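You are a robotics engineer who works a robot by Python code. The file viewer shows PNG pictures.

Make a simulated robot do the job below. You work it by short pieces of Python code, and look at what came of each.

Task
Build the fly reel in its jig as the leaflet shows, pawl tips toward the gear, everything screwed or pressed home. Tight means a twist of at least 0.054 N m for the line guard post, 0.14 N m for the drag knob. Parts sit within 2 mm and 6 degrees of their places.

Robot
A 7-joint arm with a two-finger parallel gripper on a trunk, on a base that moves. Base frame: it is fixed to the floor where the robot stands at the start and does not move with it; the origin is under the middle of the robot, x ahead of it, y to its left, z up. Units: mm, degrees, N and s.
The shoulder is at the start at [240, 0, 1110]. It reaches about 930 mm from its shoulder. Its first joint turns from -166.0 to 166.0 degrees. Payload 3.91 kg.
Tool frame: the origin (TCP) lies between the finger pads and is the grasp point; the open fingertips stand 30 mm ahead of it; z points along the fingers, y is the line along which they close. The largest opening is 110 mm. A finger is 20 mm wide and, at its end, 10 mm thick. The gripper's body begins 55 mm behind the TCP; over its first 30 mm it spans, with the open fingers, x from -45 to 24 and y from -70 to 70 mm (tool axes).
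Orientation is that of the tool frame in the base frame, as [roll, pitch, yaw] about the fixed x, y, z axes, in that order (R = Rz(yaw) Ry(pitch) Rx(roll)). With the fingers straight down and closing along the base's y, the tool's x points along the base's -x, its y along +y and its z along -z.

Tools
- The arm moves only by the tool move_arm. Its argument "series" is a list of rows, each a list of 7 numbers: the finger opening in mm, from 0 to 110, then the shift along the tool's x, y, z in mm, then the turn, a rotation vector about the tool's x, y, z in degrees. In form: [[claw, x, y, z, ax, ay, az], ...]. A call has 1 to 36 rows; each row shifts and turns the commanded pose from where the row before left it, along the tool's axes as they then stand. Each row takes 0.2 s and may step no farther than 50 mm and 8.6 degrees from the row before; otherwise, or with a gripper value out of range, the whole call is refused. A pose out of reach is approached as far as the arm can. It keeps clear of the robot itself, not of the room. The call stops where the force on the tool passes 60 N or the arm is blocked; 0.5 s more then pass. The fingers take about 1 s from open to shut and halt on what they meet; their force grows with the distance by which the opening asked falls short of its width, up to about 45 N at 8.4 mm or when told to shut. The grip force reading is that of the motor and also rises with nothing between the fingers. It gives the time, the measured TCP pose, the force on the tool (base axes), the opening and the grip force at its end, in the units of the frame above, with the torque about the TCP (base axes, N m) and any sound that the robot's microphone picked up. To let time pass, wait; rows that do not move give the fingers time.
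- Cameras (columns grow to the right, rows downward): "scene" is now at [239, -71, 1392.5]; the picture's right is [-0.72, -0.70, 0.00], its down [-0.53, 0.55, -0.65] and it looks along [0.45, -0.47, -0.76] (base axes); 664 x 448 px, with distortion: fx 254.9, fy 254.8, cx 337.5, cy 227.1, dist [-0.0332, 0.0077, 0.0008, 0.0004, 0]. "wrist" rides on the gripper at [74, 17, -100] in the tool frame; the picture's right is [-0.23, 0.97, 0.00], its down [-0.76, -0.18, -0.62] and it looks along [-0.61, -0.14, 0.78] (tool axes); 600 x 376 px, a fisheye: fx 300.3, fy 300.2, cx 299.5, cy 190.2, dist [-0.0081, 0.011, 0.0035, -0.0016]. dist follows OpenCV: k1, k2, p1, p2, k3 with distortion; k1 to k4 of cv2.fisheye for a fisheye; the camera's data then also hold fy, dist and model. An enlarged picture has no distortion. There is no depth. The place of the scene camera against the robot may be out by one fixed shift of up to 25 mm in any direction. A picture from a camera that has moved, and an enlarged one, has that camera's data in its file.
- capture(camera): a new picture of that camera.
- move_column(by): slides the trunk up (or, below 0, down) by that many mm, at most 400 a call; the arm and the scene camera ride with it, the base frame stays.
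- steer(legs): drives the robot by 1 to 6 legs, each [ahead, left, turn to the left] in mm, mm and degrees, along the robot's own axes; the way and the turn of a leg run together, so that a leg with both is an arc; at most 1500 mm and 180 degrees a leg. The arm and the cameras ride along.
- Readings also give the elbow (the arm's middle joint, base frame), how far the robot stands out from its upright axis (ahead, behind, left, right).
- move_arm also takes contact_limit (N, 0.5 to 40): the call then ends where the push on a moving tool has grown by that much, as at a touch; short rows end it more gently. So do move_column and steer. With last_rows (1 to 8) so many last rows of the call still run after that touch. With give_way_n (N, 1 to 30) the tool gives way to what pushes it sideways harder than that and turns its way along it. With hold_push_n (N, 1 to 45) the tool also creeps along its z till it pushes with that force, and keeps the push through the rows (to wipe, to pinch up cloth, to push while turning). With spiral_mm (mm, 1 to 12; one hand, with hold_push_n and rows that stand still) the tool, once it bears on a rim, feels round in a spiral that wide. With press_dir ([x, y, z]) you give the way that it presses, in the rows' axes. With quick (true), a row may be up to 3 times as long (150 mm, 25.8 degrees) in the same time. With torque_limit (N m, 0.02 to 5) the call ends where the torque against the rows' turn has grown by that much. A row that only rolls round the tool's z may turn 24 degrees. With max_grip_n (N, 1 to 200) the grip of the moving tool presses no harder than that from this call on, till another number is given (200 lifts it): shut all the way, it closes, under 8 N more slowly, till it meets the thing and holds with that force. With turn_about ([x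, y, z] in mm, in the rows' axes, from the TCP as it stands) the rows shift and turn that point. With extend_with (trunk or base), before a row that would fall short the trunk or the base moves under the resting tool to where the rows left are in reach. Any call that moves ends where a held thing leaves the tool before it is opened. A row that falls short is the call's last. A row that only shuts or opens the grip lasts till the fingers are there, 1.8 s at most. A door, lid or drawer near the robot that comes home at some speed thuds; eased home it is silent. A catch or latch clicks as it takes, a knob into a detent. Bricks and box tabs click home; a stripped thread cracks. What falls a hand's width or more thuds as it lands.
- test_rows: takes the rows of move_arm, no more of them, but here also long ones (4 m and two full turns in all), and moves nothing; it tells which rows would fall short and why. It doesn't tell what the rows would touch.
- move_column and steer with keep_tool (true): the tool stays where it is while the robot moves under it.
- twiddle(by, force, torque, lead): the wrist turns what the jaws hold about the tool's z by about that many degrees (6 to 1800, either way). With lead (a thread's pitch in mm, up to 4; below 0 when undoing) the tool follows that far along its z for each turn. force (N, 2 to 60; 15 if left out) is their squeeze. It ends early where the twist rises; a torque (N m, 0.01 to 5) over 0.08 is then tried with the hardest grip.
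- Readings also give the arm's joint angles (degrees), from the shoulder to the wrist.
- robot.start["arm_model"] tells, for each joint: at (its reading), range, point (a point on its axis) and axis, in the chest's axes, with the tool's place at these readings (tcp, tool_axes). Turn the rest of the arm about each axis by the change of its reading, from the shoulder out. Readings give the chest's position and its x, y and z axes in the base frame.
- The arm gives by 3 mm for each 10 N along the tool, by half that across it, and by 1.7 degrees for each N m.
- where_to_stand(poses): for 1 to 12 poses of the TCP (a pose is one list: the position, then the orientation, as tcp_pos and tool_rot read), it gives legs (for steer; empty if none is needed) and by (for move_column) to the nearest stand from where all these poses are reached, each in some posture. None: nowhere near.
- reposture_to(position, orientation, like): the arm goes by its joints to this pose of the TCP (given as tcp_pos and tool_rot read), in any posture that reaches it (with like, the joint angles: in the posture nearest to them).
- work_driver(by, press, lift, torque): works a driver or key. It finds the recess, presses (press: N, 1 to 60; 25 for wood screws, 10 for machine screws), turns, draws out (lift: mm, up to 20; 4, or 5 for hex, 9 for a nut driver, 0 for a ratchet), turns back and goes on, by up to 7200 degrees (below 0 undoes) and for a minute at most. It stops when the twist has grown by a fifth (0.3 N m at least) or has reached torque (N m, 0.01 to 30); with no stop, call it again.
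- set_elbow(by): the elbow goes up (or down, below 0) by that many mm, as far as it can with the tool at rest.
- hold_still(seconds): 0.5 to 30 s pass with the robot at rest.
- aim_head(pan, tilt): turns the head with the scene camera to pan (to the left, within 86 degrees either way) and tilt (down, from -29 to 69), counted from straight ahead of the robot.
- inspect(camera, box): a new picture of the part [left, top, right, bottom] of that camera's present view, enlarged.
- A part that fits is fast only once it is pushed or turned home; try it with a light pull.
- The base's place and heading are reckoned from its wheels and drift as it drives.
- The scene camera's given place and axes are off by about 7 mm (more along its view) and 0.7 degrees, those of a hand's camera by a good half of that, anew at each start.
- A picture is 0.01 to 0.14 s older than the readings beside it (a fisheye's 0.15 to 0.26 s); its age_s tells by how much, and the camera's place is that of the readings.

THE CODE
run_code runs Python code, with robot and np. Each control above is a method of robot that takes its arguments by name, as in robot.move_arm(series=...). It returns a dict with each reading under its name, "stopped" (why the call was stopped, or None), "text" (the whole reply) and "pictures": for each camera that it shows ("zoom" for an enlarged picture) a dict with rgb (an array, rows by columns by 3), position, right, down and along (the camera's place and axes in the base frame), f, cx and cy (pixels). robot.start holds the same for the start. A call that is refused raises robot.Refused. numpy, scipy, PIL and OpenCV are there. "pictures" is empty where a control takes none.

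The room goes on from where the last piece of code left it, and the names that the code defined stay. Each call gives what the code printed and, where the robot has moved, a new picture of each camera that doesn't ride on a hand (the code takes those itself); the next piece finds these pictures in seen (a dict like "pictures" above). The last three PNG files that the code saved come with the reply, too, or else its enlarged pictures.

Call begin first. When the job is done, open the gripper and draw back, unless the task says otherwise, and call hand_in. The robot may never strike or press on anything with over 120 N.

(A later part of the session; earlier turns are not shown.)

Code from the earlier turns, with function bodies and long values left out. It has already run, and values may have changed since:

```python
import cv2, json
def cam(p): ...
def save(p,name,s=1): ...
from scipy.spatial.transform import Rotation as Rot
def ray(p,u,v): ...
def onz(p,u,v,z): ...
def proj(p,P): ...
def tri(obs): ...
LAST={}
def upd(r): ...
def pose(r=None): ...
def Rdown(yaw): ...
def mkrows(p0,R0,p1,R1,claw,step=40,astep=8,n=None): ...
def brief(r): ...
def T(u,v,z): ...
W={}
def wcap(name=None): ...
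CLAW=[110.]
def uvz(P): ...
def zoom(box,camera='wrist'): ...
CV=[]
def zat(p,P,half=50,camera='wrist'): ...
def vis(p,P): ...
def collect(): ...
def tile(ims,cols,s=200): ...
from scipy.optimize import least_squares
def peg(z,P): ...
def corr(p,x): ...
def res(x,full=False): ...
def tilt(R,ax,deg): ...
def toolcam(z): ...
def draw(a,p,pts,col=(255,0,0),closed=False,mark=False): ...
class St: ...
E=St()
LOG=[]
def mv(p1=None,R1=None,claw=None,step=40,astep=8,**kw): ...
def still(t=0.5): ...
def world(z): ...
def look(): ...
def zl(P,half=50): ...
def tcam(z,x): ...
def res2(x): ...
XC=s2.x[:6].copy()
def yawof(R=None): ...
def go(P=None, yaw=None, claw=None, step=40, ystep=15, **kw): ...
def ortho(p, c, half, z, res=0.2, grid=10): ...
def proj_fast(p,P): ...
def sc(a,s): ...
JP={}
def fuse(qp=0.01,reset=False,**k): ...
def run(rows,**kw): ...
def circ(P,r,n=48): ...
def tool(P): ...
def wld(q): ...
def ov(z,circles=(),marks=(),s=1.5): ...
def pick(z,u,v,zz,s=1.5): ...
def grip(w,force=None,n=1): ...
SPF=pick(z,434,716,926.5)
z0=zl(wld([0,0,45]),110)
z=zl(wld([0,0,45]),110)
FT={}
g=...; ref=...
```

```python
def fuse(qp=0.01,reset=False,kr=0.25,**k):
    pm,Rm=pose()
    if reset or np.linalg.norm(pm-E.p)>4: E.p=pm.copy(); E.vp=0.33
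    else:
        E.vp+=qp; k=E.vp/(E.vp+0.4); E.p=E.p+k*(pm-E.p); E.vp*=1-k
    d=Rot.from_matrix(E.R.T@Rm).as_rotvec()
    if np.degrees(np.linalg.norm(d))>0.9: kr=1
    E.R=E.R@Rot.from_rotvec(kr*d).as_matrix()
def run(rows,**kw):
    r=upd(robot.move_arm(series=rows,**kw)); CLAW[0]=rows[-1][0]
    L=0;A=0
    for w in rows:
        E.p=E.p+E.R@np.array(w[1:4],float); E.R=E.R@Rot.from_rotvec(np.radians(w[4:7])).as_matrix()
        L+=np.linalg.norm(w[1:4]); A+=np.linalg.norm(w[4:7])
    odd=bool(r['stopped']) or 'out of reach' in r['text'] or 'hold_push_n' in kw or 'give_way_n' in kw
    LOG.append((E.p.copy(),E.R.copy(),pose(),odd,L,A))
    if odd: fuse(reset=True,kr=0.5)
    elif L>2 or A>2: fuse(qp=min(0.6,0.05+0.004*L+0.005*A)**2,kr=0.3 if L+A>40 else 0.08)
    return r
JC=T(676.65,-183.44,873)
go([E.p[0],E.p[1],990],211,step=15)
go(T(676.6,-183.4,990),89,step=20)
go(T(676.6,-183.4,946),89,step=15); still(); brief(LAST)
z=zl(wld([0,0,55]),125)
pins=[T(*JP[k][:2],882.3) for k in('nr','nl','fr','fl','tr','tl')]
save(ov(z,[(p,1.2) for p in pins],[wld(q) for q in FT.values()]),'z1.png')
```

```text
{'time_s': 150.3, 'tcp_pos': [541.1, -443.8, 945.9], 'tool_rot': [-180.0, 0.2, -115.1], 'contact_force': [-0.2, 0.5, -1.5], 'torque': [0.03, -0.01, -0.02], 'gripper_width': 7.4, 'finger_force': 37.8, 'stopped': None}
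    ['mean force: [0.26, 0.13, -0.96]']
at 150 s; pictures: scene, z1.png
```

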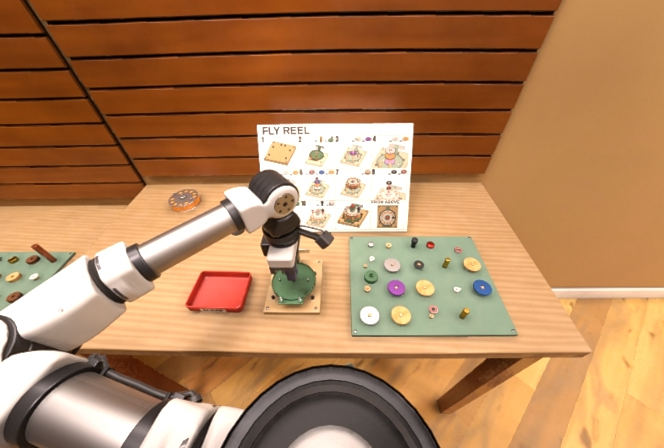

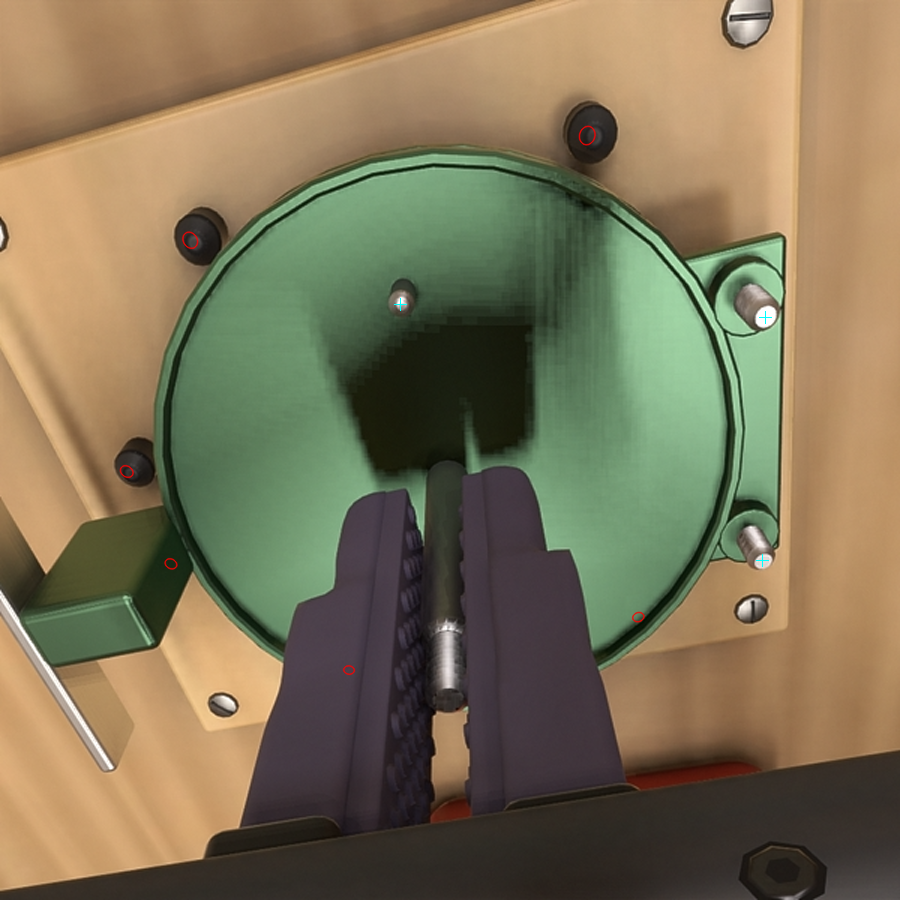

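```python
off=np.mean([pick(z,*a,882.3)-T(*JP[k][:2],882.3) for k,a in (('nr',(593,135)),('fr',(195,241)),('tr',(130,471)))],0); print(uvz(off))
E.p=E.p-off; E.vp=0.05   # the jig defines the bench frame from now on
st=[wld(FT[k]) for k in('st1','st2')]; d=uvz(st[0]-st[1]); print('heading',np.degrees(np.arctan2(d[1],d[0]))+90)
cf=wld([-0.3,0,55]); print(uvz(cf))
go(E.p+(JC-cf)*[1,1,0]-[0,0,5],89)
def down(d,lim=4,step=3,**kw):
    n=int(np.ceil(abs(d)/step)); v=E.R.T@np.array([0,0,-d/n])
    r=run([[CLAW[0],*map(float,v),0,0,0]]*n,contact_limit=lim,**kw); return r
r=down(20,5,2); brief(r); print(uvz(E.p)); still(); brief(LAST)
z=zl(wld([0,0,55]),125); save(ov(z,[(p,1.2) for p in pins],[wld(q) for q in FT.values()]),'z1.png')
```

```text
[-0.81  0.26  0.  ]
heading -1.4497389006379677
[ 676.92 -183.57  890.76]
{'time_s': 153.1, 'tcp_pos': [541.7, -443.7, 929.0], 'tool_rot': [-180.0, 0.3, -115.1], 'contact_force': [0.5, -0.1, -0.6], 'torque': [0.05, -0.04, 0.01], 'gripper_width': 7.4, 'finger_force': 37.7, 'stopped': "stopped in row 8: the force on the tool changed by as much as was asked; the commanded pose now lies on the row's line, as far along as the tool got"}
    ["joints allow a turn about the tool's z of: [130.0, -210.0]", "stopped in row 8: the force on the tool changed by as much as was asked; the commanded pose now lies on the row's line, as far along as the tool got"]
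[ 675.66 -183.83  929.  ]
{'time_s': 153.6, 'tcp_pos': [542.1, -443.1, 928.9], 'tool_rot': [-180.0, 0.3, -115.1], 'contact_force': [-0.9, -0.4, -0.5], 'torque': [0.05, 0.02, 0.02], 'gripper_width': 7.4, 'finger_force': 37.5, 'stopped': None}
    ['mean force: [-0.13, -0.28, 0.34]']
at 154 s; pictures: scene, z1.png
```

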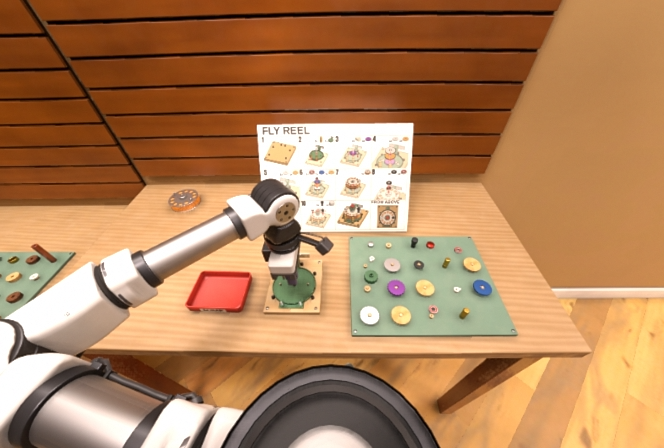

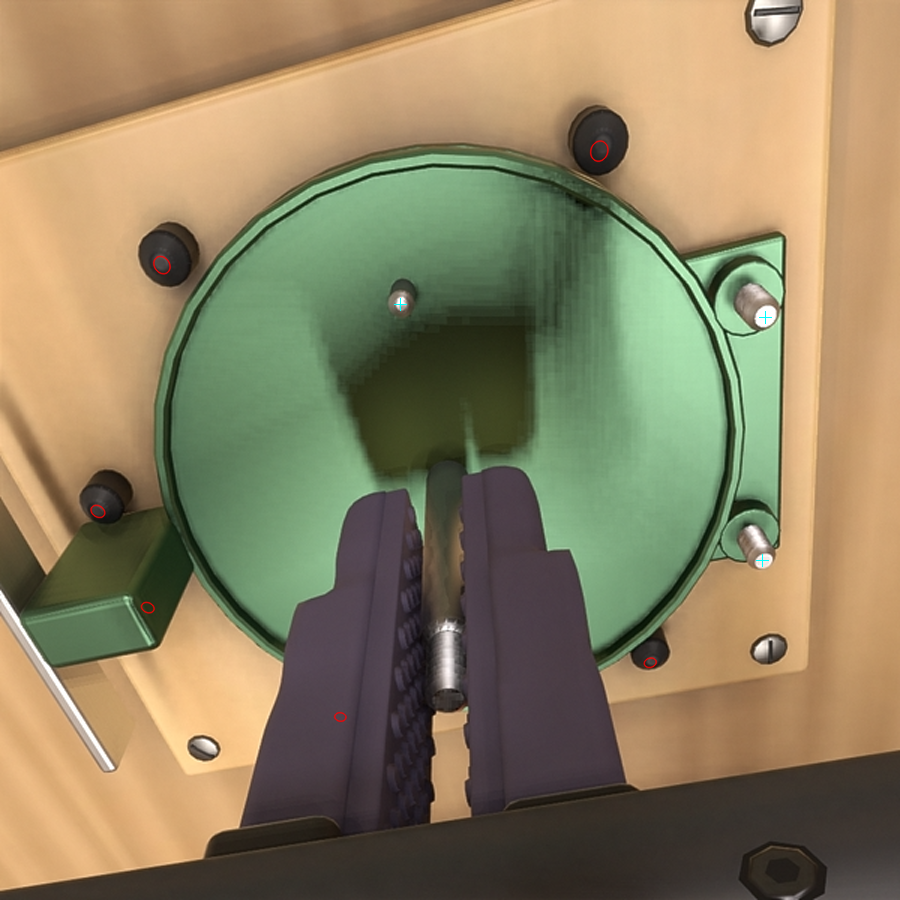

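```python
def down(d,lim=4,step=3,**kw):
    p0=E.p.copy(); vp=E.vp
    n=int(np.ceil(abs(d)/step)); v=E.R.T@np.array([0,0,-d/n]); R0=E.R.copy()
    r=run([[CLAW[0],*map(float,v),0,0,0]]*n,contact_limit=lim,**kw)
    if r['stopped']:
        E.p[:2]=p0[:2]; E.R=R0; E.vp=vp
    return r
def nudge(dw):
    v=E.R.T@np.array(dw,float); return run([[CLAW[0],*map(float,v),0,0,0]])
def force(t=0.5):
    r=still(t); return np.array(r['mean force'])
print(still().keys())
E.p[:2]=(JC+E.p-wld([-0.3,0,55]))[:2]
nudge([0,0,-2]); print(force(),LAST['torque'],LAST['tcp_pos'])
nudge([0,0,2]); print(force())
grip(40); go(E.p+[0,0,70],89,step=20); still()
W['g1']=zl(JC+[0,0,20],100); save(W['g1'],'z1.png',1.5)
go(T(660,-183.4,1000),0); still(); W['g2']=zl(JC+[0,0,20],100); save(W['g2'],'z2.png',1.5)
```

```text
dict_keys(['stopped', 'text', 'time_s', 'tcp_pos', 'tool_rot', 'contact_force', 'mean force', 'torque', 'gripper_width', 'finger_force', 'joint angles', 'elbow', 'trunk travel left (down, up)', 'robot x, y, heading', 'stands out', 'chest position', 'chest axes', 'head pan, tilt', 'pictures'])
[-0.38 -0.79  2.23] [0.05, 0.05, 0.02] [542.2, -443.1, 928.8]
[ 0.19 -0.3   0.27]
at 162 s; pictures: scene, z1.png, z2.png
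```

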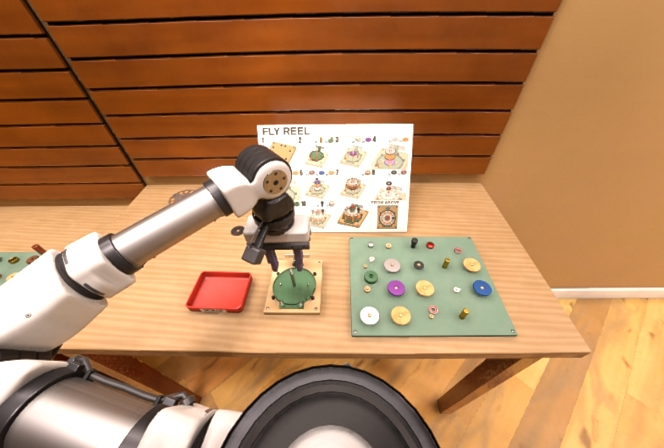

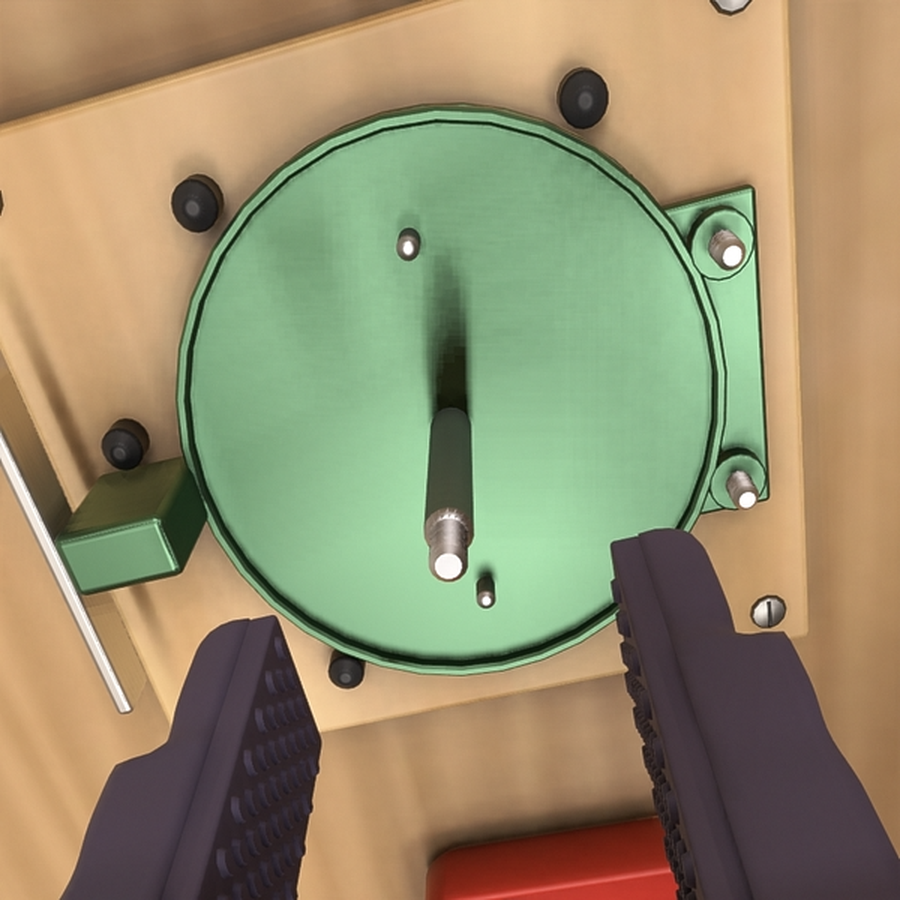

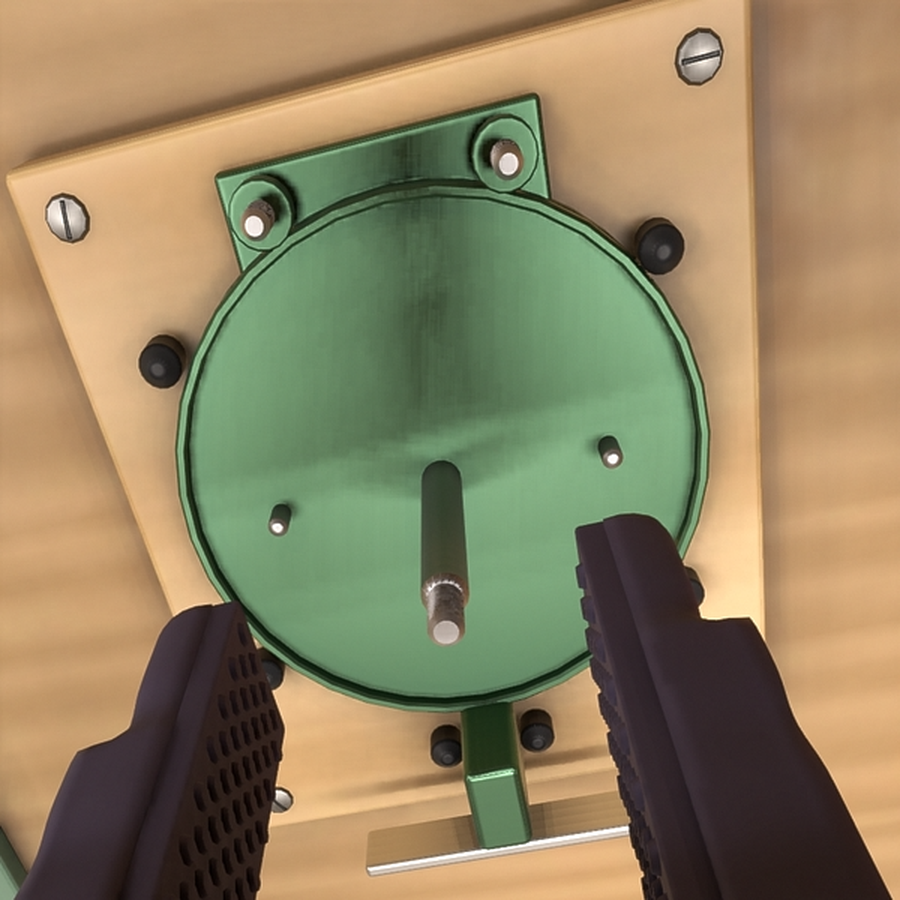

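```python
G={}
for n,a,b in [('sp',(448,565),(446,632)),('pinR',(408,247),(278,526)),('pinL',(486,600),(612,458)),('stR',(732,255),(254,226)),('stL',(745,497),(508,163)),('nr',(585,101),(157,369)),('tr',(120,452),(447,754)),('snl',(768,611),(699,56))]:
    X,e=tri([(W['g1'],*sc(a,1.5)),(W['g2'],*sc(b,1.5))]); G[n]=uvz(X); print(n,uvz(X),e,JP.get(n))
# rough places of all mat parts from the first close views
q=corr(CV[0],XC)
for n,(u,v,zz) in dict(post1=(157,35,900),brg1=(307,12,872),cork1=(353,114,881),pawl1=(218,149,873),cork2=(190,279,881),cap=(354,332,876),weight=(611,297,877),pawl2=(616,229,873),knob=(630,134,885)).items():
    print(n,uvz(onz(q,u/1.5,v/1.5,zz)))
q=corr(W['a'],XC)
for n,(u,v,zz) in dict(post1=(99,98,900),post2=(172,240,900),brg2=(174,278,872),cork3=(252,21,881),brg1=(179,77,872)).items():
    print(n,uvz(onz(q,u/1.5,v/1.5,zz)))
```

```text
sp [ 676.28 -182.84  941.2 ] [0.7, 0.7] None
pinR [ 675.38 -215.51  885.03] [0.75, 0.75] None
pinL [ 676.86 -149.7   885.  ] [0.8, 0.8] None
stR [ 623.42 -202.52  891.17] [0.88, 0.88] None
stL [ 624.37 -160.58  889.57] [0.9, 0.9] None
nr [ 642.66 -228.37  883.07] [0.95, 0.95] [ 642.76 -228.4   883.5 ]
tr [ 738.36 -194.71  881.44] [0.84, 0.84] [ 738.03 -195.15  882.6 ]
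snl [ 618.9  -127.03  873.34] [0.89, 0.89] [ 618.84 -127.39  873.5 ]
post1 [ 591.48 -558.24  900.  ]
brg1 [ 608.8  -500.27  872.  ]
cork1 [ 659.8  -492.28  881.  ]
pawl1 [ 656.9  -569.84  873.  ]
cork2 [ 724.3  -627.74  881.  ]
cap [ 792.01 -540.65  876.  ]
weight [ 797.98 -380.59  877.  ]
pawl2 [ 752.58 -376.21  873.  ]
knob [ 693.19 -370.83  885.  ]
post1 [ 598.62 -550.17  900.  ]
post2 [ 732.76 -551.38  900.  ]
brg2 [ 784.23 -604.54  872.  ]
cork3 [ 600.57 -414.84  881.  ]
brg1 [ 615.14 -491.85  872.  ]
at 162 s; pictures: none, as the robot has not moved
```

```python
ang=np.radians(-1.3); 
def FR(a,l,z,c=(676.3,-183.0)): return T(c[0]+a*np.cos(ang)-l*np.sin(ang),c[1]+a*np.sin(ang)+l*np.cos(ang),z)
M=dict(sp=FR(0,0,940.9),pinR=FR(0,-32.85,884.8),pinL=FR(0,32.85,884.8),stR=FR(-52.4,-20.9,890.5),stL=FR(-52.4,20.9,890.5))
for k in M: print(k,uvz(M[k]))
def two(P,half=50,h=70,y1=0,y2=90,claw=60):
    zs=[]
    for y in (y1,y2):
        go([P[0],P[1],max(E.p[2],P[2]+h)],y,claw=claw); go(np.array(P)+[0,0,h],y); still(); zs.append(zl(P,half))
    return zs
go(T(640,-400,1000),0)
A,B=two(T(597,-552,890),50,65)
save(A,'z1.png',1.5);save(B,'z2.png',1.5)
```

```text
sp [ 676.3 -183.   940.9]
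pinR [ 675.55 -215.84  884.8 ]
pinL [ 677.05 -150.16  884.8 ]
stR [ 623.44 -202.71  890.5 ]
stL [ 624.39 -160.92  890.5 ]
at 170 s; pictures: scene, z1.png, z2.png
```

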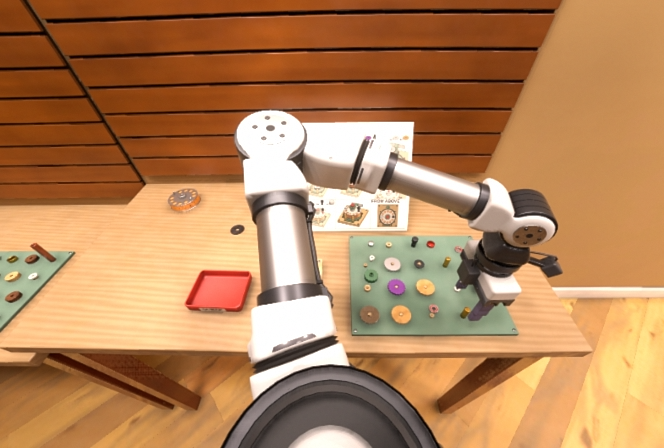

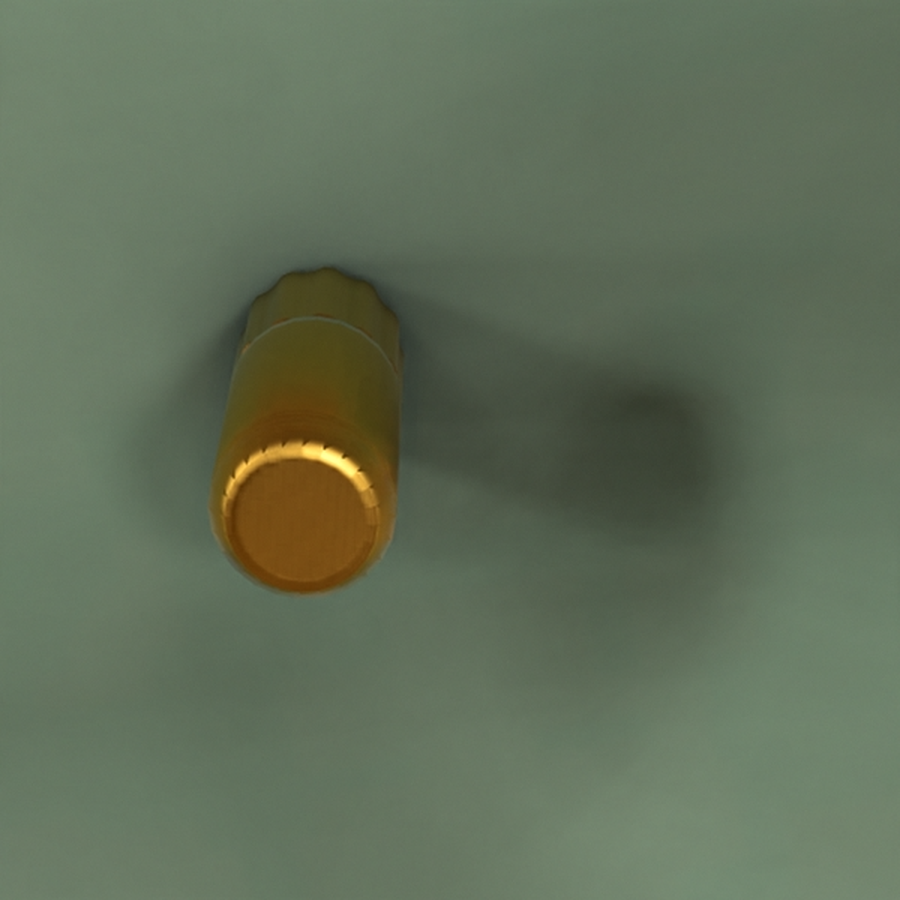

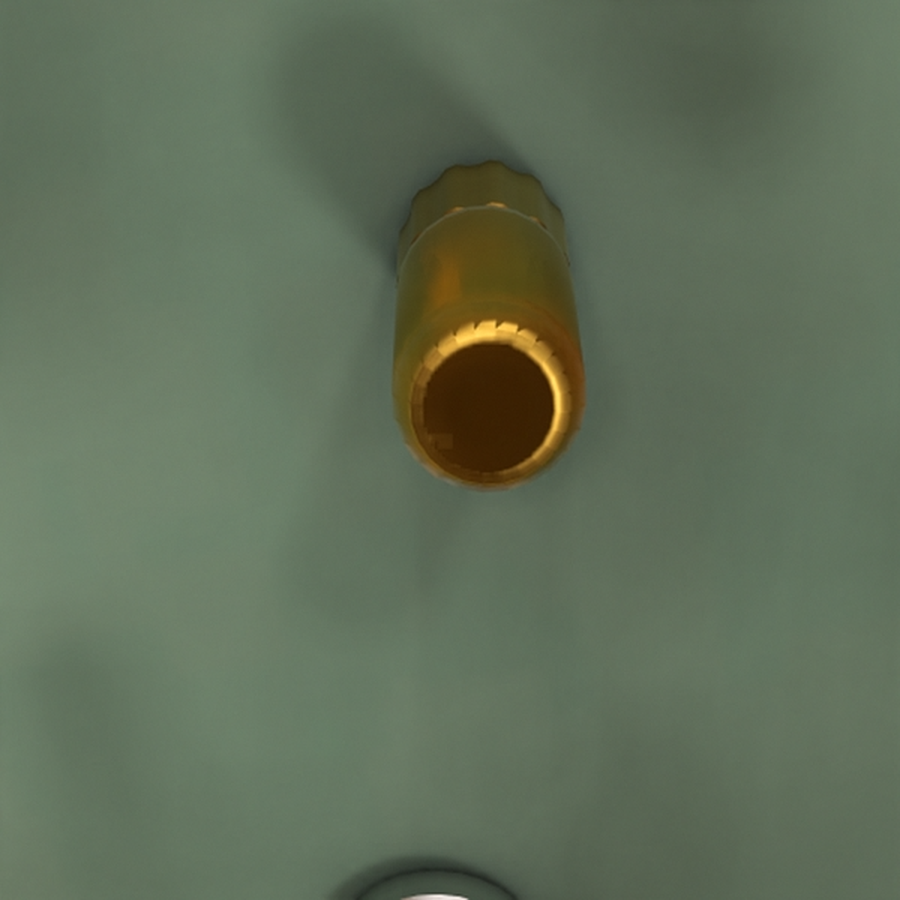

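```python
def tri2(A,a,B,b,s=1.5):
    X,e=tri([(A,*sc(a,s)),(B,*sc(b,s))]); print(uvz(X),e); return X
P1=tri2(A,(301,520),B,(488,408))
def mmpp(z,P,s=1.5): return ((np.array(P)-z['position'])@z['along'])/z['f']/s
print('dia',191*mmpp(B,P1-[0,0,2]))
PB=pick(B,488,408,P1[2]); PA=pick(A,301,520,P1[2])
save(np.hstack([ov(Z,[(P,4.2),(P-[0,0,2],6),(P-[0,0,34],6,(0,0,255))],s=1) for Z,P in((A,PA),(B,PB))]),'t.png')
```

```text
[ 592.53 -560.83  902.34] [0.09, 0.09]
dia 12.128221996720548
at 170 s; pictures: t.png
```

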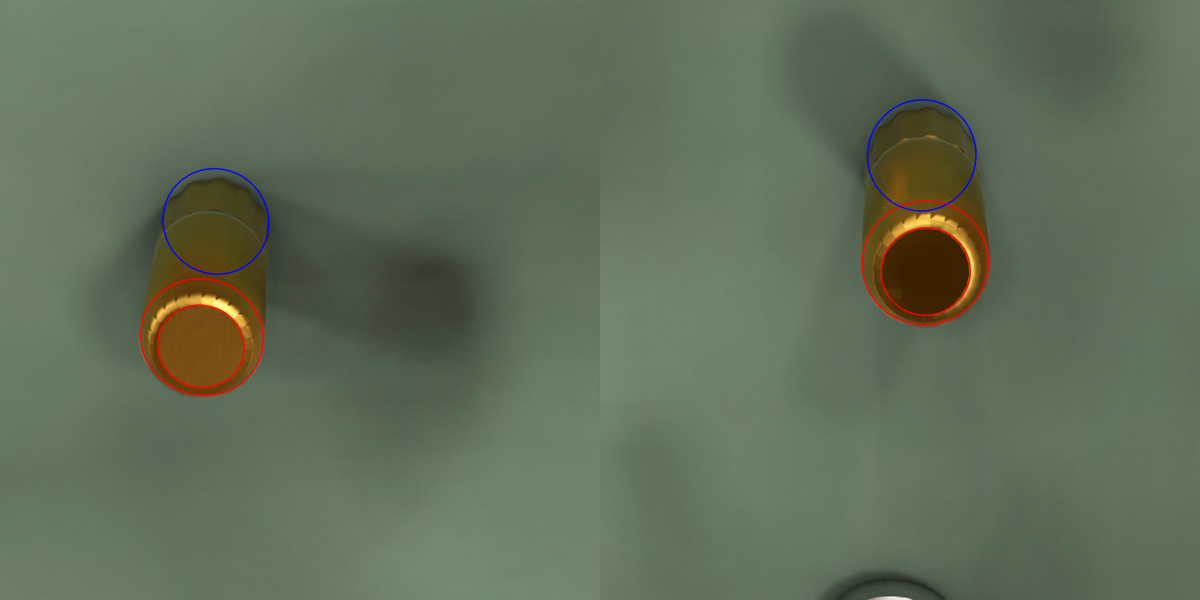

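```python
go([PB[0],PB[1],945],90,claw=30); go([PB[0],PB[1],910],90,step=15); still()
z=zl(PB-[0,0,10],50); print(tool(PB)); save(ov(z,[(PB,4.2),(PB-[0,0,2],6),(PB-[0,0,32],5.7,(0,0,255))]),'z1.png')
```

```text
[-0.03  0.29  7.38]
at 172 s; pictures: scene, z1.png
```

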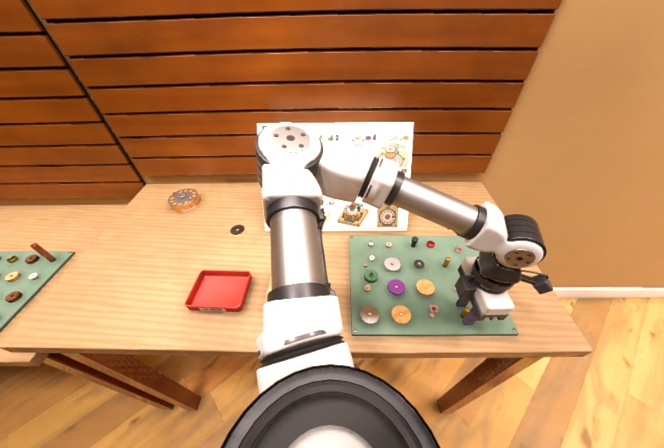

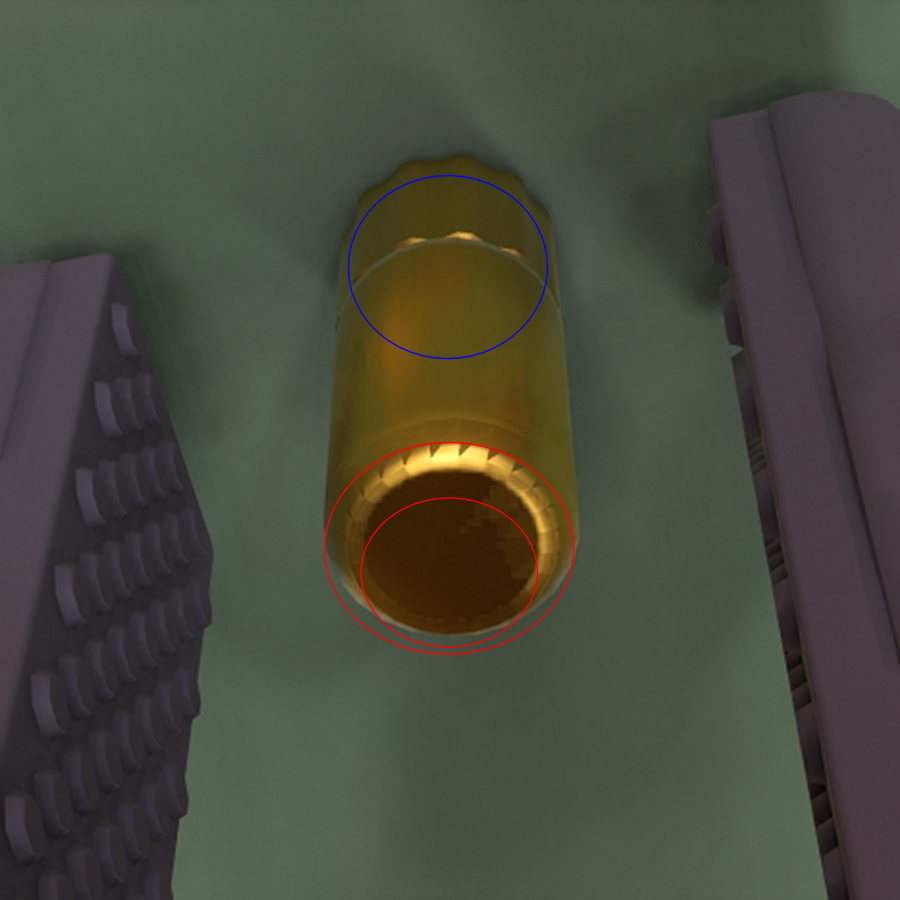

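```python
def edges(z,pts,nrm,w,wl=0.35):
    lab=z.get('lab')
    if lab is None:
        lab=cv2.GaussianBlur(cv2.cvtColor(z['rgb'].astype(np.float32)/255,cv2.COLOR_RGB2Lab),(0,0),0.8); z['lab']=lab
    t=np.arange(-w,w+0.01,0.5); tg=np.stack([-nrm[:,1],nrm[:,0]],1); pr=0
    for o in (-1.5,0,1.5):
        xy=(pts[:,None,:]+o*tg[:,None,:]+t[None,:,None]*nrm[:,None,:]).astype(np.float32)
        pr=pr+cv2.remap(lab,xy[...,0],xy[...,1],cv2.INTER_LINEAR,borderMode=cv2.BORDER_REPLICATE)/3
    g=np.linalg.norm((pr[:,2:]-pr[:,:-2])*[wl,1,1],axis=2); i=g.argmax(1)
    return t[1:-1][i],g.max(1)
def hull(z,P,prof,n=96):
    pts=np.vstack([circ(np.array(P)+[0,0,h],r,n) for r,h in prof]); uv=proj_fast(z,pts)
    idx=cv2.convexHull(uv.astype(np.float32),returnPoints=False).ravel(); return pts[idx]-P
def samples(z,P,prof,N=160):
    Q=hull(z,P,prof); Q2=np.vstack([Q,Q[:1]]); uv=proj_fast(z,Q2+P)
    s=np.concatenate([[0],np.cumsum(np.linalg.norm(np.diff(uv,axis=0),axis=1))]); t=np.linspace(0,s[-1],N,endpoint=False)
    S3=np.stack([np.interp(t,s,Q2[:,k]) for k in range(3)],1); uv=proj_fast(z,S3+P)
    tg=np.roll(uv,-1,0)-np.roll(uv,1,0); nr=np.stack([tg[:,1],-tg[:,0]],1); nr/=np.linalg.norm(nr,axis=1)[:,None]
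    nr*=np.sign(((uv-uv.mean(0))*nr).sum(1))[:,None]
    return S3,uv,nr
def fitrev(z,P,prof,ws=(30,12,5,4),keep=None,wl=0.35,gmin=1.2,grow=True):
    # silhouette fit of an upright turned part; height is given, place (and a uniform growth) is found
    P=np.array(P,float).copy(); gr=0
    for w in ws:
        S3,uv,nr=samples(z,P,prof); uv=uv+gr*nr
        d,g=edges(z,uv,nr,w,wl)
        ok=(g>gmin)&(uv.min(1)>3)&(uv.max(1)<596)
        if keep is not None: ok&=keep(S3,uv)
        J=np.stack([((proj_fast(z,S3+P+e)-uv+gr*nr)*nr).sum(1) for e in np.eye(3)[:2]]+([np.ones(len(d))] if grow else []),1)
        x=least_squares(lambda x:(J[ok]@x-d[ok]),np.zeros(J.shape[1]),loss='cauchy',f_scale=max(0.8,w/8)).x
        P[:2]+=x[:2]
        if grow: gr+=x[2]
        e=(J@x-d)[ok]
    return P,dict(inl=int((abs(e)<1.5).sum()),n=int(ok.sum()),grow=round(gr*mmpp(z,P,1),2))
POST=[(4.2,0),(5.2,-0.55),(6,-2),(6,-32)]
Pz,info=fitrev(z,PB,POST); print(tool(Pz),info)
CAL=[]
for zz,cl in ((910,34),(935,34),(975,50)):
    for y in ((90,180,225,135,45,0,-45) if zz!=935 else (-45,0,45,90,135,180,225)):
        go([PB[0],PB[1],zz],y,claw=cl); still()
        z=zl(PB-[0,0,12],50); P,info=fitrev(z,PB,POST)
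        CAL.append((z,P,zz,y,pose())); print(zz,y,tool(P),uvz(P),info)
```

```text
[1.35 0.69 7.38] {'inl': 99, 'n': 140, 'grow': np.float64(0.07)}
910 90 [1.29 0.69 7.66] [ 591.75 -562.18  902.34] {'inl': 104, 'n': 144, 'grow': np.float64(0.07)}
910 180 [0.54 0.55 7.85] [ 593.04 -561.15  902.34] {'inl': 106, 'n': 126, 'grow': np.float64(0.05)}
910 225 [0.74 0.26 7.94] [ 593.07 -560.41  902.34] {'inl': 90, 'n': 151, 'grow': np.float64(-0.25)}
910 135 [ 1.36 -0.17  8.11] [ 593.08 -561.48  902.34] {'inl': 106, 'n': 139, 'grow': np.float64(0.01)}
910 45 [ 0.53 -0.23  8.03] [ 592.07 -561.14  902.34] {'inl': 107, 'n': 132, 'grow': np.float64(0.03)}
910 0 [0.29 0.78 7.41] [ 591.89 -560.31  902.34] {'inl': 102, 'n': 129, 'grow': np.float64(0.06)}
910 -45 [0.07 0.24 7.62] [ 592.04 -560.68  902.34] {'inl': 98, 'n': 131, 'grow': np.float64(0.04)}
935 -45 [ 1.62 -1.49 32.96] [ 590.66 -560.74  902.34] {'inl': 106, 'n': 147, 'grow': np.float64(0.02)}
935 0 [ 0.17 -0.76 31.96] [ 592.35 -561.27  902.34] {'inl': 107, 'n': 148, 'grow': np.float64(0.06)}
935 45 [ 0.56  0.83 32.69] [ 590.96 -560.83  902.34] {'inl': 110, 'n': 152, 'grow': np.float64(0.04)}
935 90 [ 0.    1.28 32.48] [ 591.46 -561.06  902.34] {'inl': 104, 'n': 160, 'grow': np.float64(0.05)}
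935 135 [ 0.85  1.33 32.69] [ 592.57 -562.56  902.34] {'inl': 62, 'n': 139, 'grow': np.float64(-0.32)}
935 180 [-0.01  0.31 32.59] [ 592.72 -561.38  902.34] {'inl': 115, 'n': 149, 'grow': np.float64(0.04)}
935 225 [-0.81  0.87 32.27] [ 592.31 -561.6   902.34] {'inl': 105, 'n': 148, 'grow': np.float64(0.06)}
975 90 [ 1.14  0.49 72.32] [ 592.35 -561.82  902.34] {'inl': 121, 'n': 160, 'grow': np.float64(0.04)}
975 180 [-0.33  1.41 72.11] [ 592.27 -562.02  902.34] {'inl': 135, 'n': 160, 'grow': np.float64(0.04)}
975 225 [-0.32  0.64 73.  ] [ 592.5  -561.55  902.34] {'inl': 117, 'n': 160, 'grow': np.float64(0.02)}
975 135 [ 1.3   0.28 73.27] [ 592.76 -561.66  902.34] {'inl': 59, 'n': 154, 'grow': np.float64(-0.29)}
975 45 [ 0.6  -0.69 72.12] [ 591.71 -560.99  902.34] {'inl': 122, 'n': 160, 'grow': np.float64(0.02)}
975 0 [ 0.83  0.36 72.44] [ 591.59 -560.81  902.34] {'inl': 124, 'n': 160, 'grow': np.float64(0.05)}
975 -45 [ 0.72 -0.67 72.7 ] [ 592.09 -560.87  902.34] {'inl': 112, 'n': 160, 'grow': np.float64(0.01)}
at 224 s; pictures: scene, 429_zoom.png, 432_zoom.png, 435_zoom.png
```

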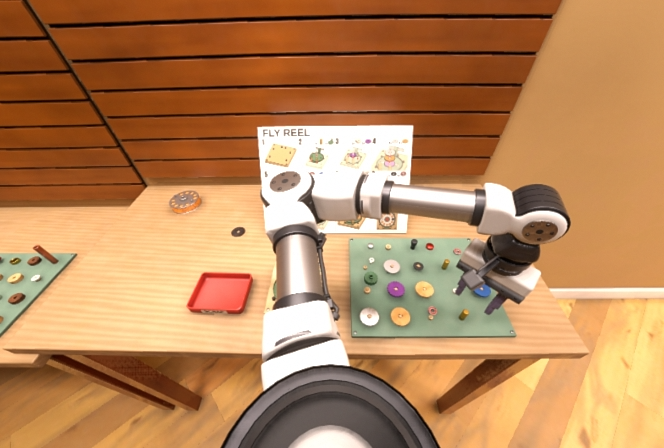

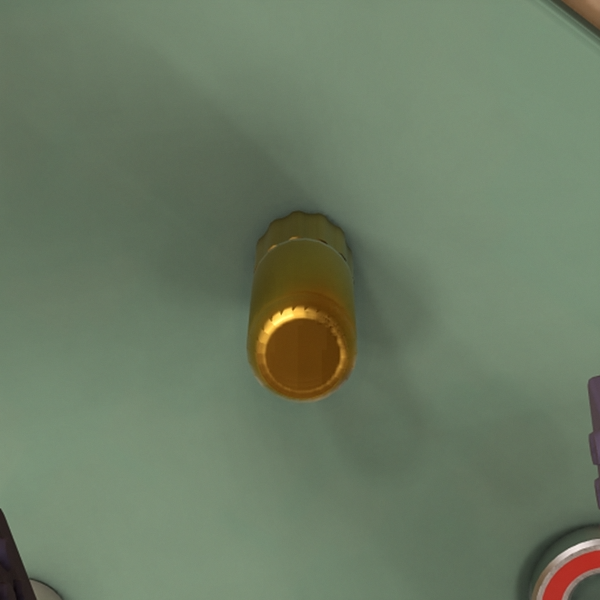

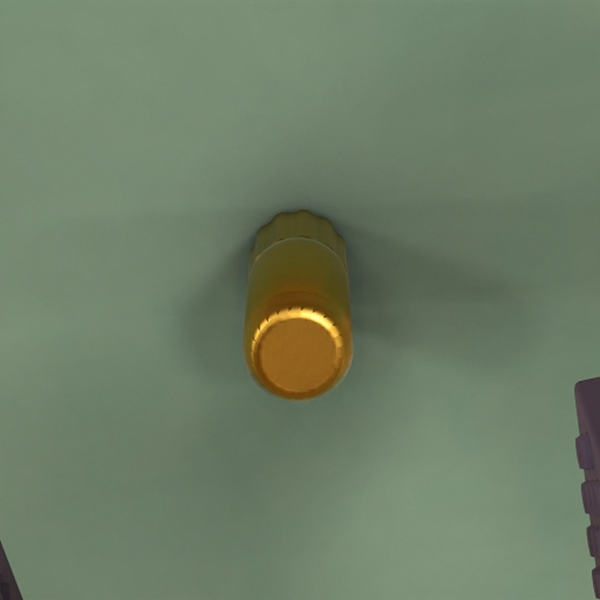

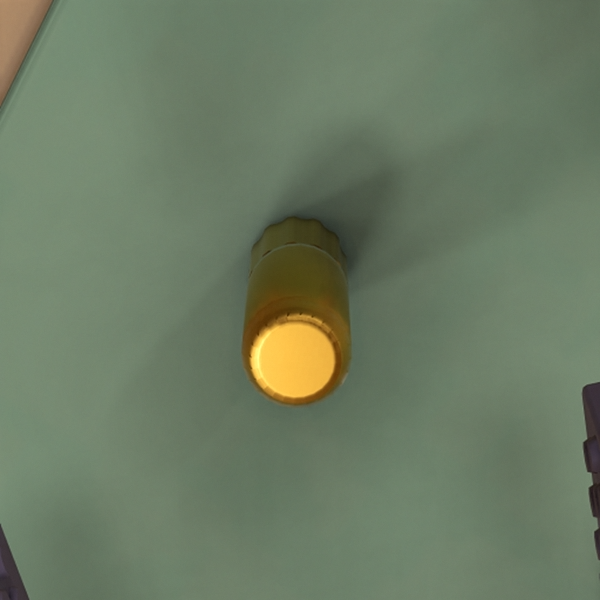

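```python
XC[1]-=0.25
PB[2]=901.5
go([PB[0],PB[1],950],90,claw=34); still(); print(LAST['chest position'],LAST['joint angles'])
zc=E.p[2]-PB[2]
def meas(zc):
    z=toolcam(zat(toolcam(W['a']),[0,0,zc+12],50))
    # pretend world = flipped tool frame
    Fm=np.diag([1,-1,-1.]); q=dict(z)
    for k in('position','right','down','along'): q[k]=Fm@z[k]
    P,info=fitrev(q,[0,0,-zc],POST); return Fm@P,info
for dz,n in ((0,1),(5,1),(5,1),(5,1),(5,1),(20,4),(-5,1),(-5,1),(-30,2),(40,2),(-40,2)):
    run([[34,0,0,dz/n,0,0,0]]*n); zc-=dz; a=meas(zc)[0]; still(); P,info=meas(zc)
    print(dz,a[:2],P,info['inl'],uvz(pose()[0]),LAST['tool_rot'],LAST['chest position'][2])
```

```text
[93.6, -352.7, 1123.7] [-17.3, 95.8, 87.8, 127.0, 84.0, 88.3, -20.2]
0 [-1.2   0.34] [-1.22  0.32 48.44] 114 [ 593.05 -561.7   949.9 ] [-180.0, 0.1, -113.7] 1123.7
5 [0.85 0.8 ] [-0.74  0.26 43.44] 103 [ 592.8  -563.34  945.6 ] [-180.0, 0.1, -113.8] 1123.7
5 [0.4  0.53] [ 0.02  0.54 38.44] 103 [ 593.4 -561.   940. ] [-180.0, 0.1, -113.7] 1123.7
5 [-0.04  0.73] [-0.65  0.55 33.44] 108 [ 593.11 -561.34  934.4 ] [-180.0, 0.1, -113.7] 1123.7
5 [0.84 0.87] [-0.7   0.57 28.44] 106 [ 593.25 -561.39  930.3 ] [-180.0, 0.1, -113.7] 1123.7
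20 [0.76 1.06] [-0.23 -0.06  8.44] 108 [ 592.18 -562.2   910.9 ] [-180.0, 0.1, -113.7] 1123.7
-5 [-1.14  0.33] [-0.82  0.13 13.44] 115 [ 593.03 -561.16  914.8 ] [-180.0, 0.1, -113.7] 1123.7
-5 [-3.18 -0.46] [-0.85  0.13 18.44] 113 [ 592.86 -561.02  919.3 ] [-180.0, 0.1, -113.7] 1123.7
-30 [-3.46 -0.31] [-1.14 -0.1  48.44] 114 [ 593.02 -561.38  948.5 ] [-180.0, 0.1, -113.7] 1113.8
40 [-1.57 -0.5 ] [0.55 0.26 8.44] 106 [ 594.12 -558.7   910.  ] [-180.0, 0.1, -113.7] 1113.8
-40 [-3.49 -0.67] [ 0.09  0.1  48.44] 111 [ 592.51 -560.74  949.7 ] [-180.0, 0.1, -113.7] 1113.8
at 242 s; pictures: scene, 478_zoom.png, 480_zoom.png, 482_zoom.png
```

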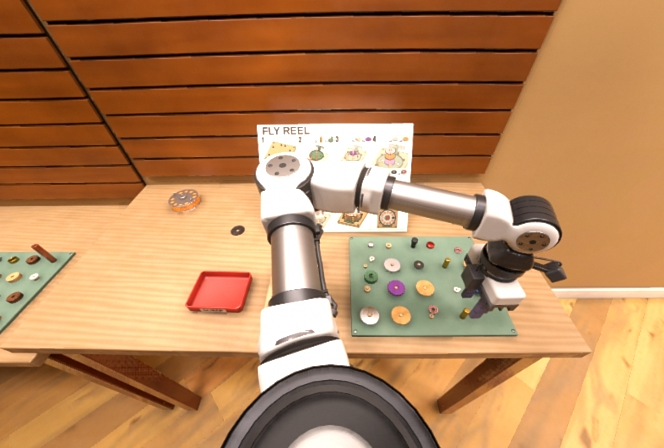

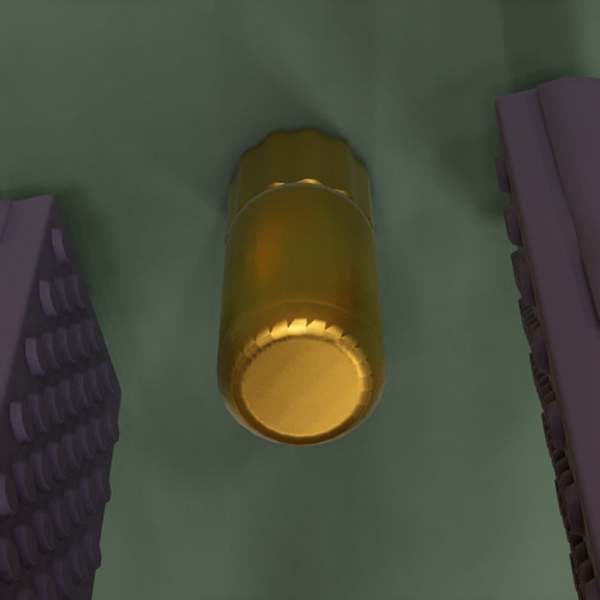

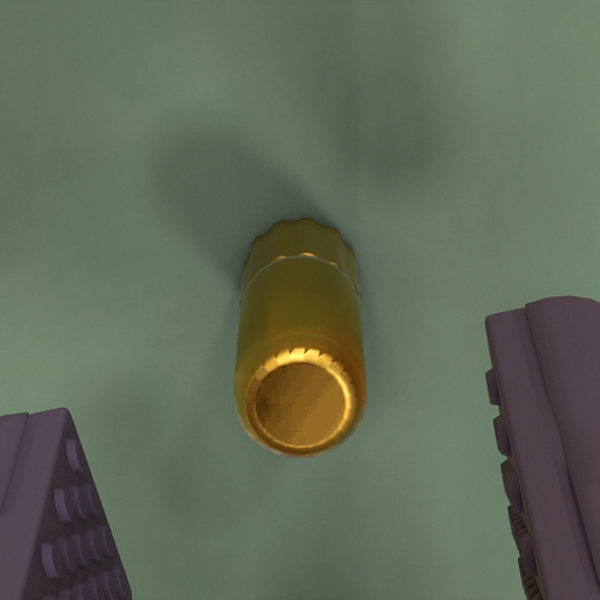

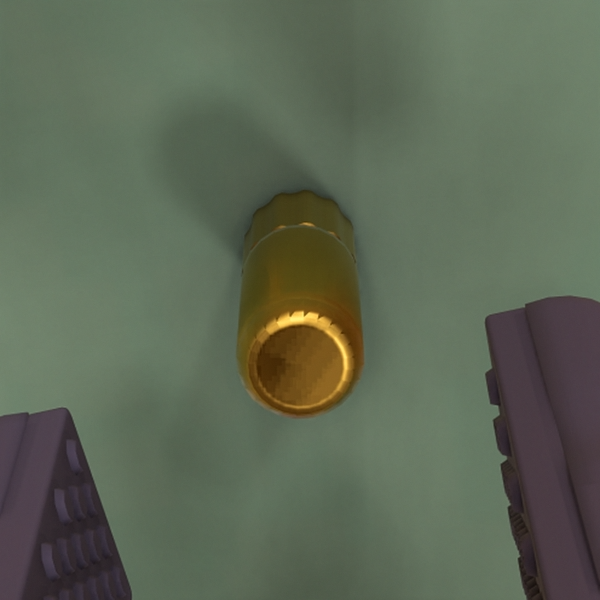

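```python
def servo(P,prof,half=50,at=(0,0),tol=0.2,n=4,aim=0,**kw):
    # bring the part's axis to (at) in the tool frame; returns the part's place and last picture
    for i in range(n):
        still(); z=zl(np.array(P)-[0,0,aim],half); P,info=fitrev(z,P,prof,**kw); t=tool(P); e=t[:2]-at
        print('  servo',t,info)
        if np.linalg.norm(e)<tol or i==n-1 or np.linalg.norm(e)>6: break
        run([[CLAW[0],float(e[0]),float(e[1]),0,0,0,0]])
    return P,z
def show(z,P,prof,extra=(),s=1.5,marks=()):
    a=ov(z,extra,marks,s); q=dict(z); q['f']=z['f']*s;q['cx']=(z['cx']+.5)*s-.5;q['cy']=(z['cy']+.5)*s-.5
    return draw(a,q,hull(z,P,prof)+P,(255,0,0),True)
go([PB[0],PB[1],909.5],90,claw=26,step=10)
P,z=servo(PB,POST,aim=12)
grip(16); grip(0,25); still(); brief(LAST)
z1=zl(P-[0,0,12],50); Pa,info=fitrev(z1,P,POST); print(tool(Pa),info); HT=tool(Pa)
go(E.p+[0,0,40],90,step=10); still(); z2=zl(wld(HT)-[0,0,12],50); Pb,info=fitrev(z2,wld(HT),POST); print(tool(Pb),info); HT=tool(Pb)
save(np.hstack([show(z1,Pa,POST,s=1),show(z2,Pb,POST,s=1)]),'t.png')
```

```text
servo [-1.71  0.08  7.87] {'inl': 121, 'n': 160, 'grow': np.float64(0.14)}
  servo [0.43 0.   7.87] {'inl': 106, 'n': 152, 'grow': np.float64(0.13)}
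  servo [0.43 0.01 7.87] {'inl': 102, 'n': 153, 'grow': np.float64(0.13)}
  servo [0.43 0.   7.87] {'inl': 108, 'n': 152, 'grow': np.float64(0.13)}
{'time_s': 248.1, 'tcp_pos': [313.0, -753.7, 909.1], 'tool_rot': [179.9, 0.3, -114.2], 'contact_force': [1.0, 3.2, -0.5], 'torque': [0.06, -0.03, 0.03], 'gripper_width': 11.8, 'finger_force': 23.7, 'stopped': None}
    ['mean force: [0.75, 2.86, -0.16]']
[ 0.28 -1.02  7.87] {'inl': 73, 'n': 150, 'grow': np.float64(-0.41)}
[ 0.4  -0.92  7.87] {'inl': 70, 'n': 150, 'grow': np.float64(-0.4)}
at 250 s; pictures: scene, t.png
```

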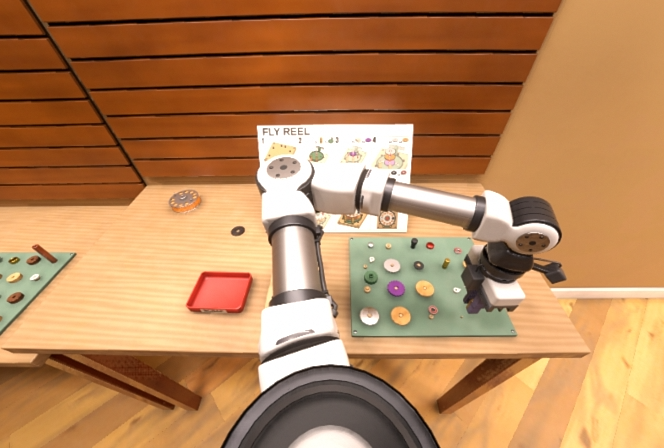

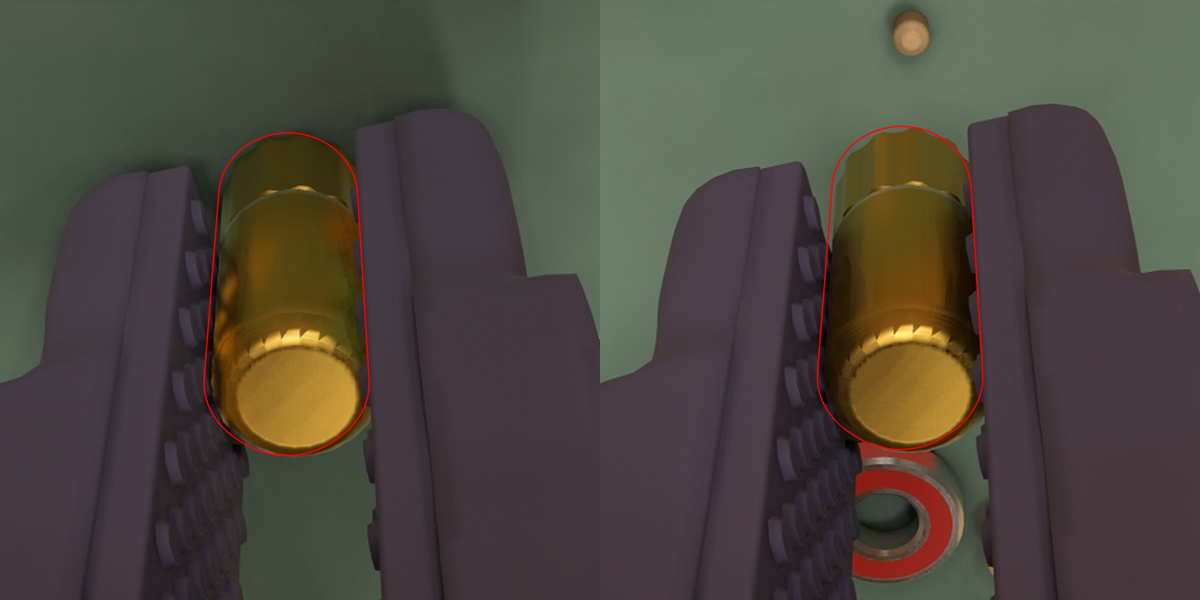

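```python
HT=np.array([0.4,0,7.9]); 
go([E.p[0],E.p[1],985],90,step=20); go([M['stR'][0],M['stR'][1],985],0,step=30)
go([M['stR'][0],M['stR'][1],955],0,step=15); still()
PIN=[(1.2,0),(4,-3),(4,-8.6)]
ja=np.radians(-1.1)
def JF(a,l,z): return T(676.65+a*np.cos(ja)-l*np.sin(ja),-183.44+a*np.sin(ja)+l*np.cos(ja),z)
PINS=dict(nr=JF(-33.1,-45.7,882.3),nl=JF(-33.1,45.7,882.3),fr=JF(33.1,-45.7,882.3),fl=JF(33.1,45.7,882.3),tr=JF(61.6,-10.55,882.3),tl=JF(61.6,10.55,882.3))
p=look(); save(p,'w.png',1.5)
z=zl(M['stR']+[0,0,8],50); save(ov(z,[(M['stR'],1.8),(M['stR']-[0,0,7.5],6)]),'z1.png')
ims=[]
for k in('nr','nl'):
    zz=zl(PINS[k]-[0,0,4],35); P,info=fitrev(zz,PINS[k],PIN,wl=1); print(k,uvz(P-PINS[k]),info); ims.append(show(zz,P,PIN,s=1))
save(np.hstack(ims),'t.png')
```

```text
nr [-1.68 -0.64  0.  ] {'inl': 62, 'n': 85, 'grow': np.float64(0.01)}
nl [-1.47 -0.47  0.  ] {'inl': 136, 'n': 160, 'grow': np.float64(0.11)}
at 255 s; pictures: scene, w.png, z1.png, t.png
```

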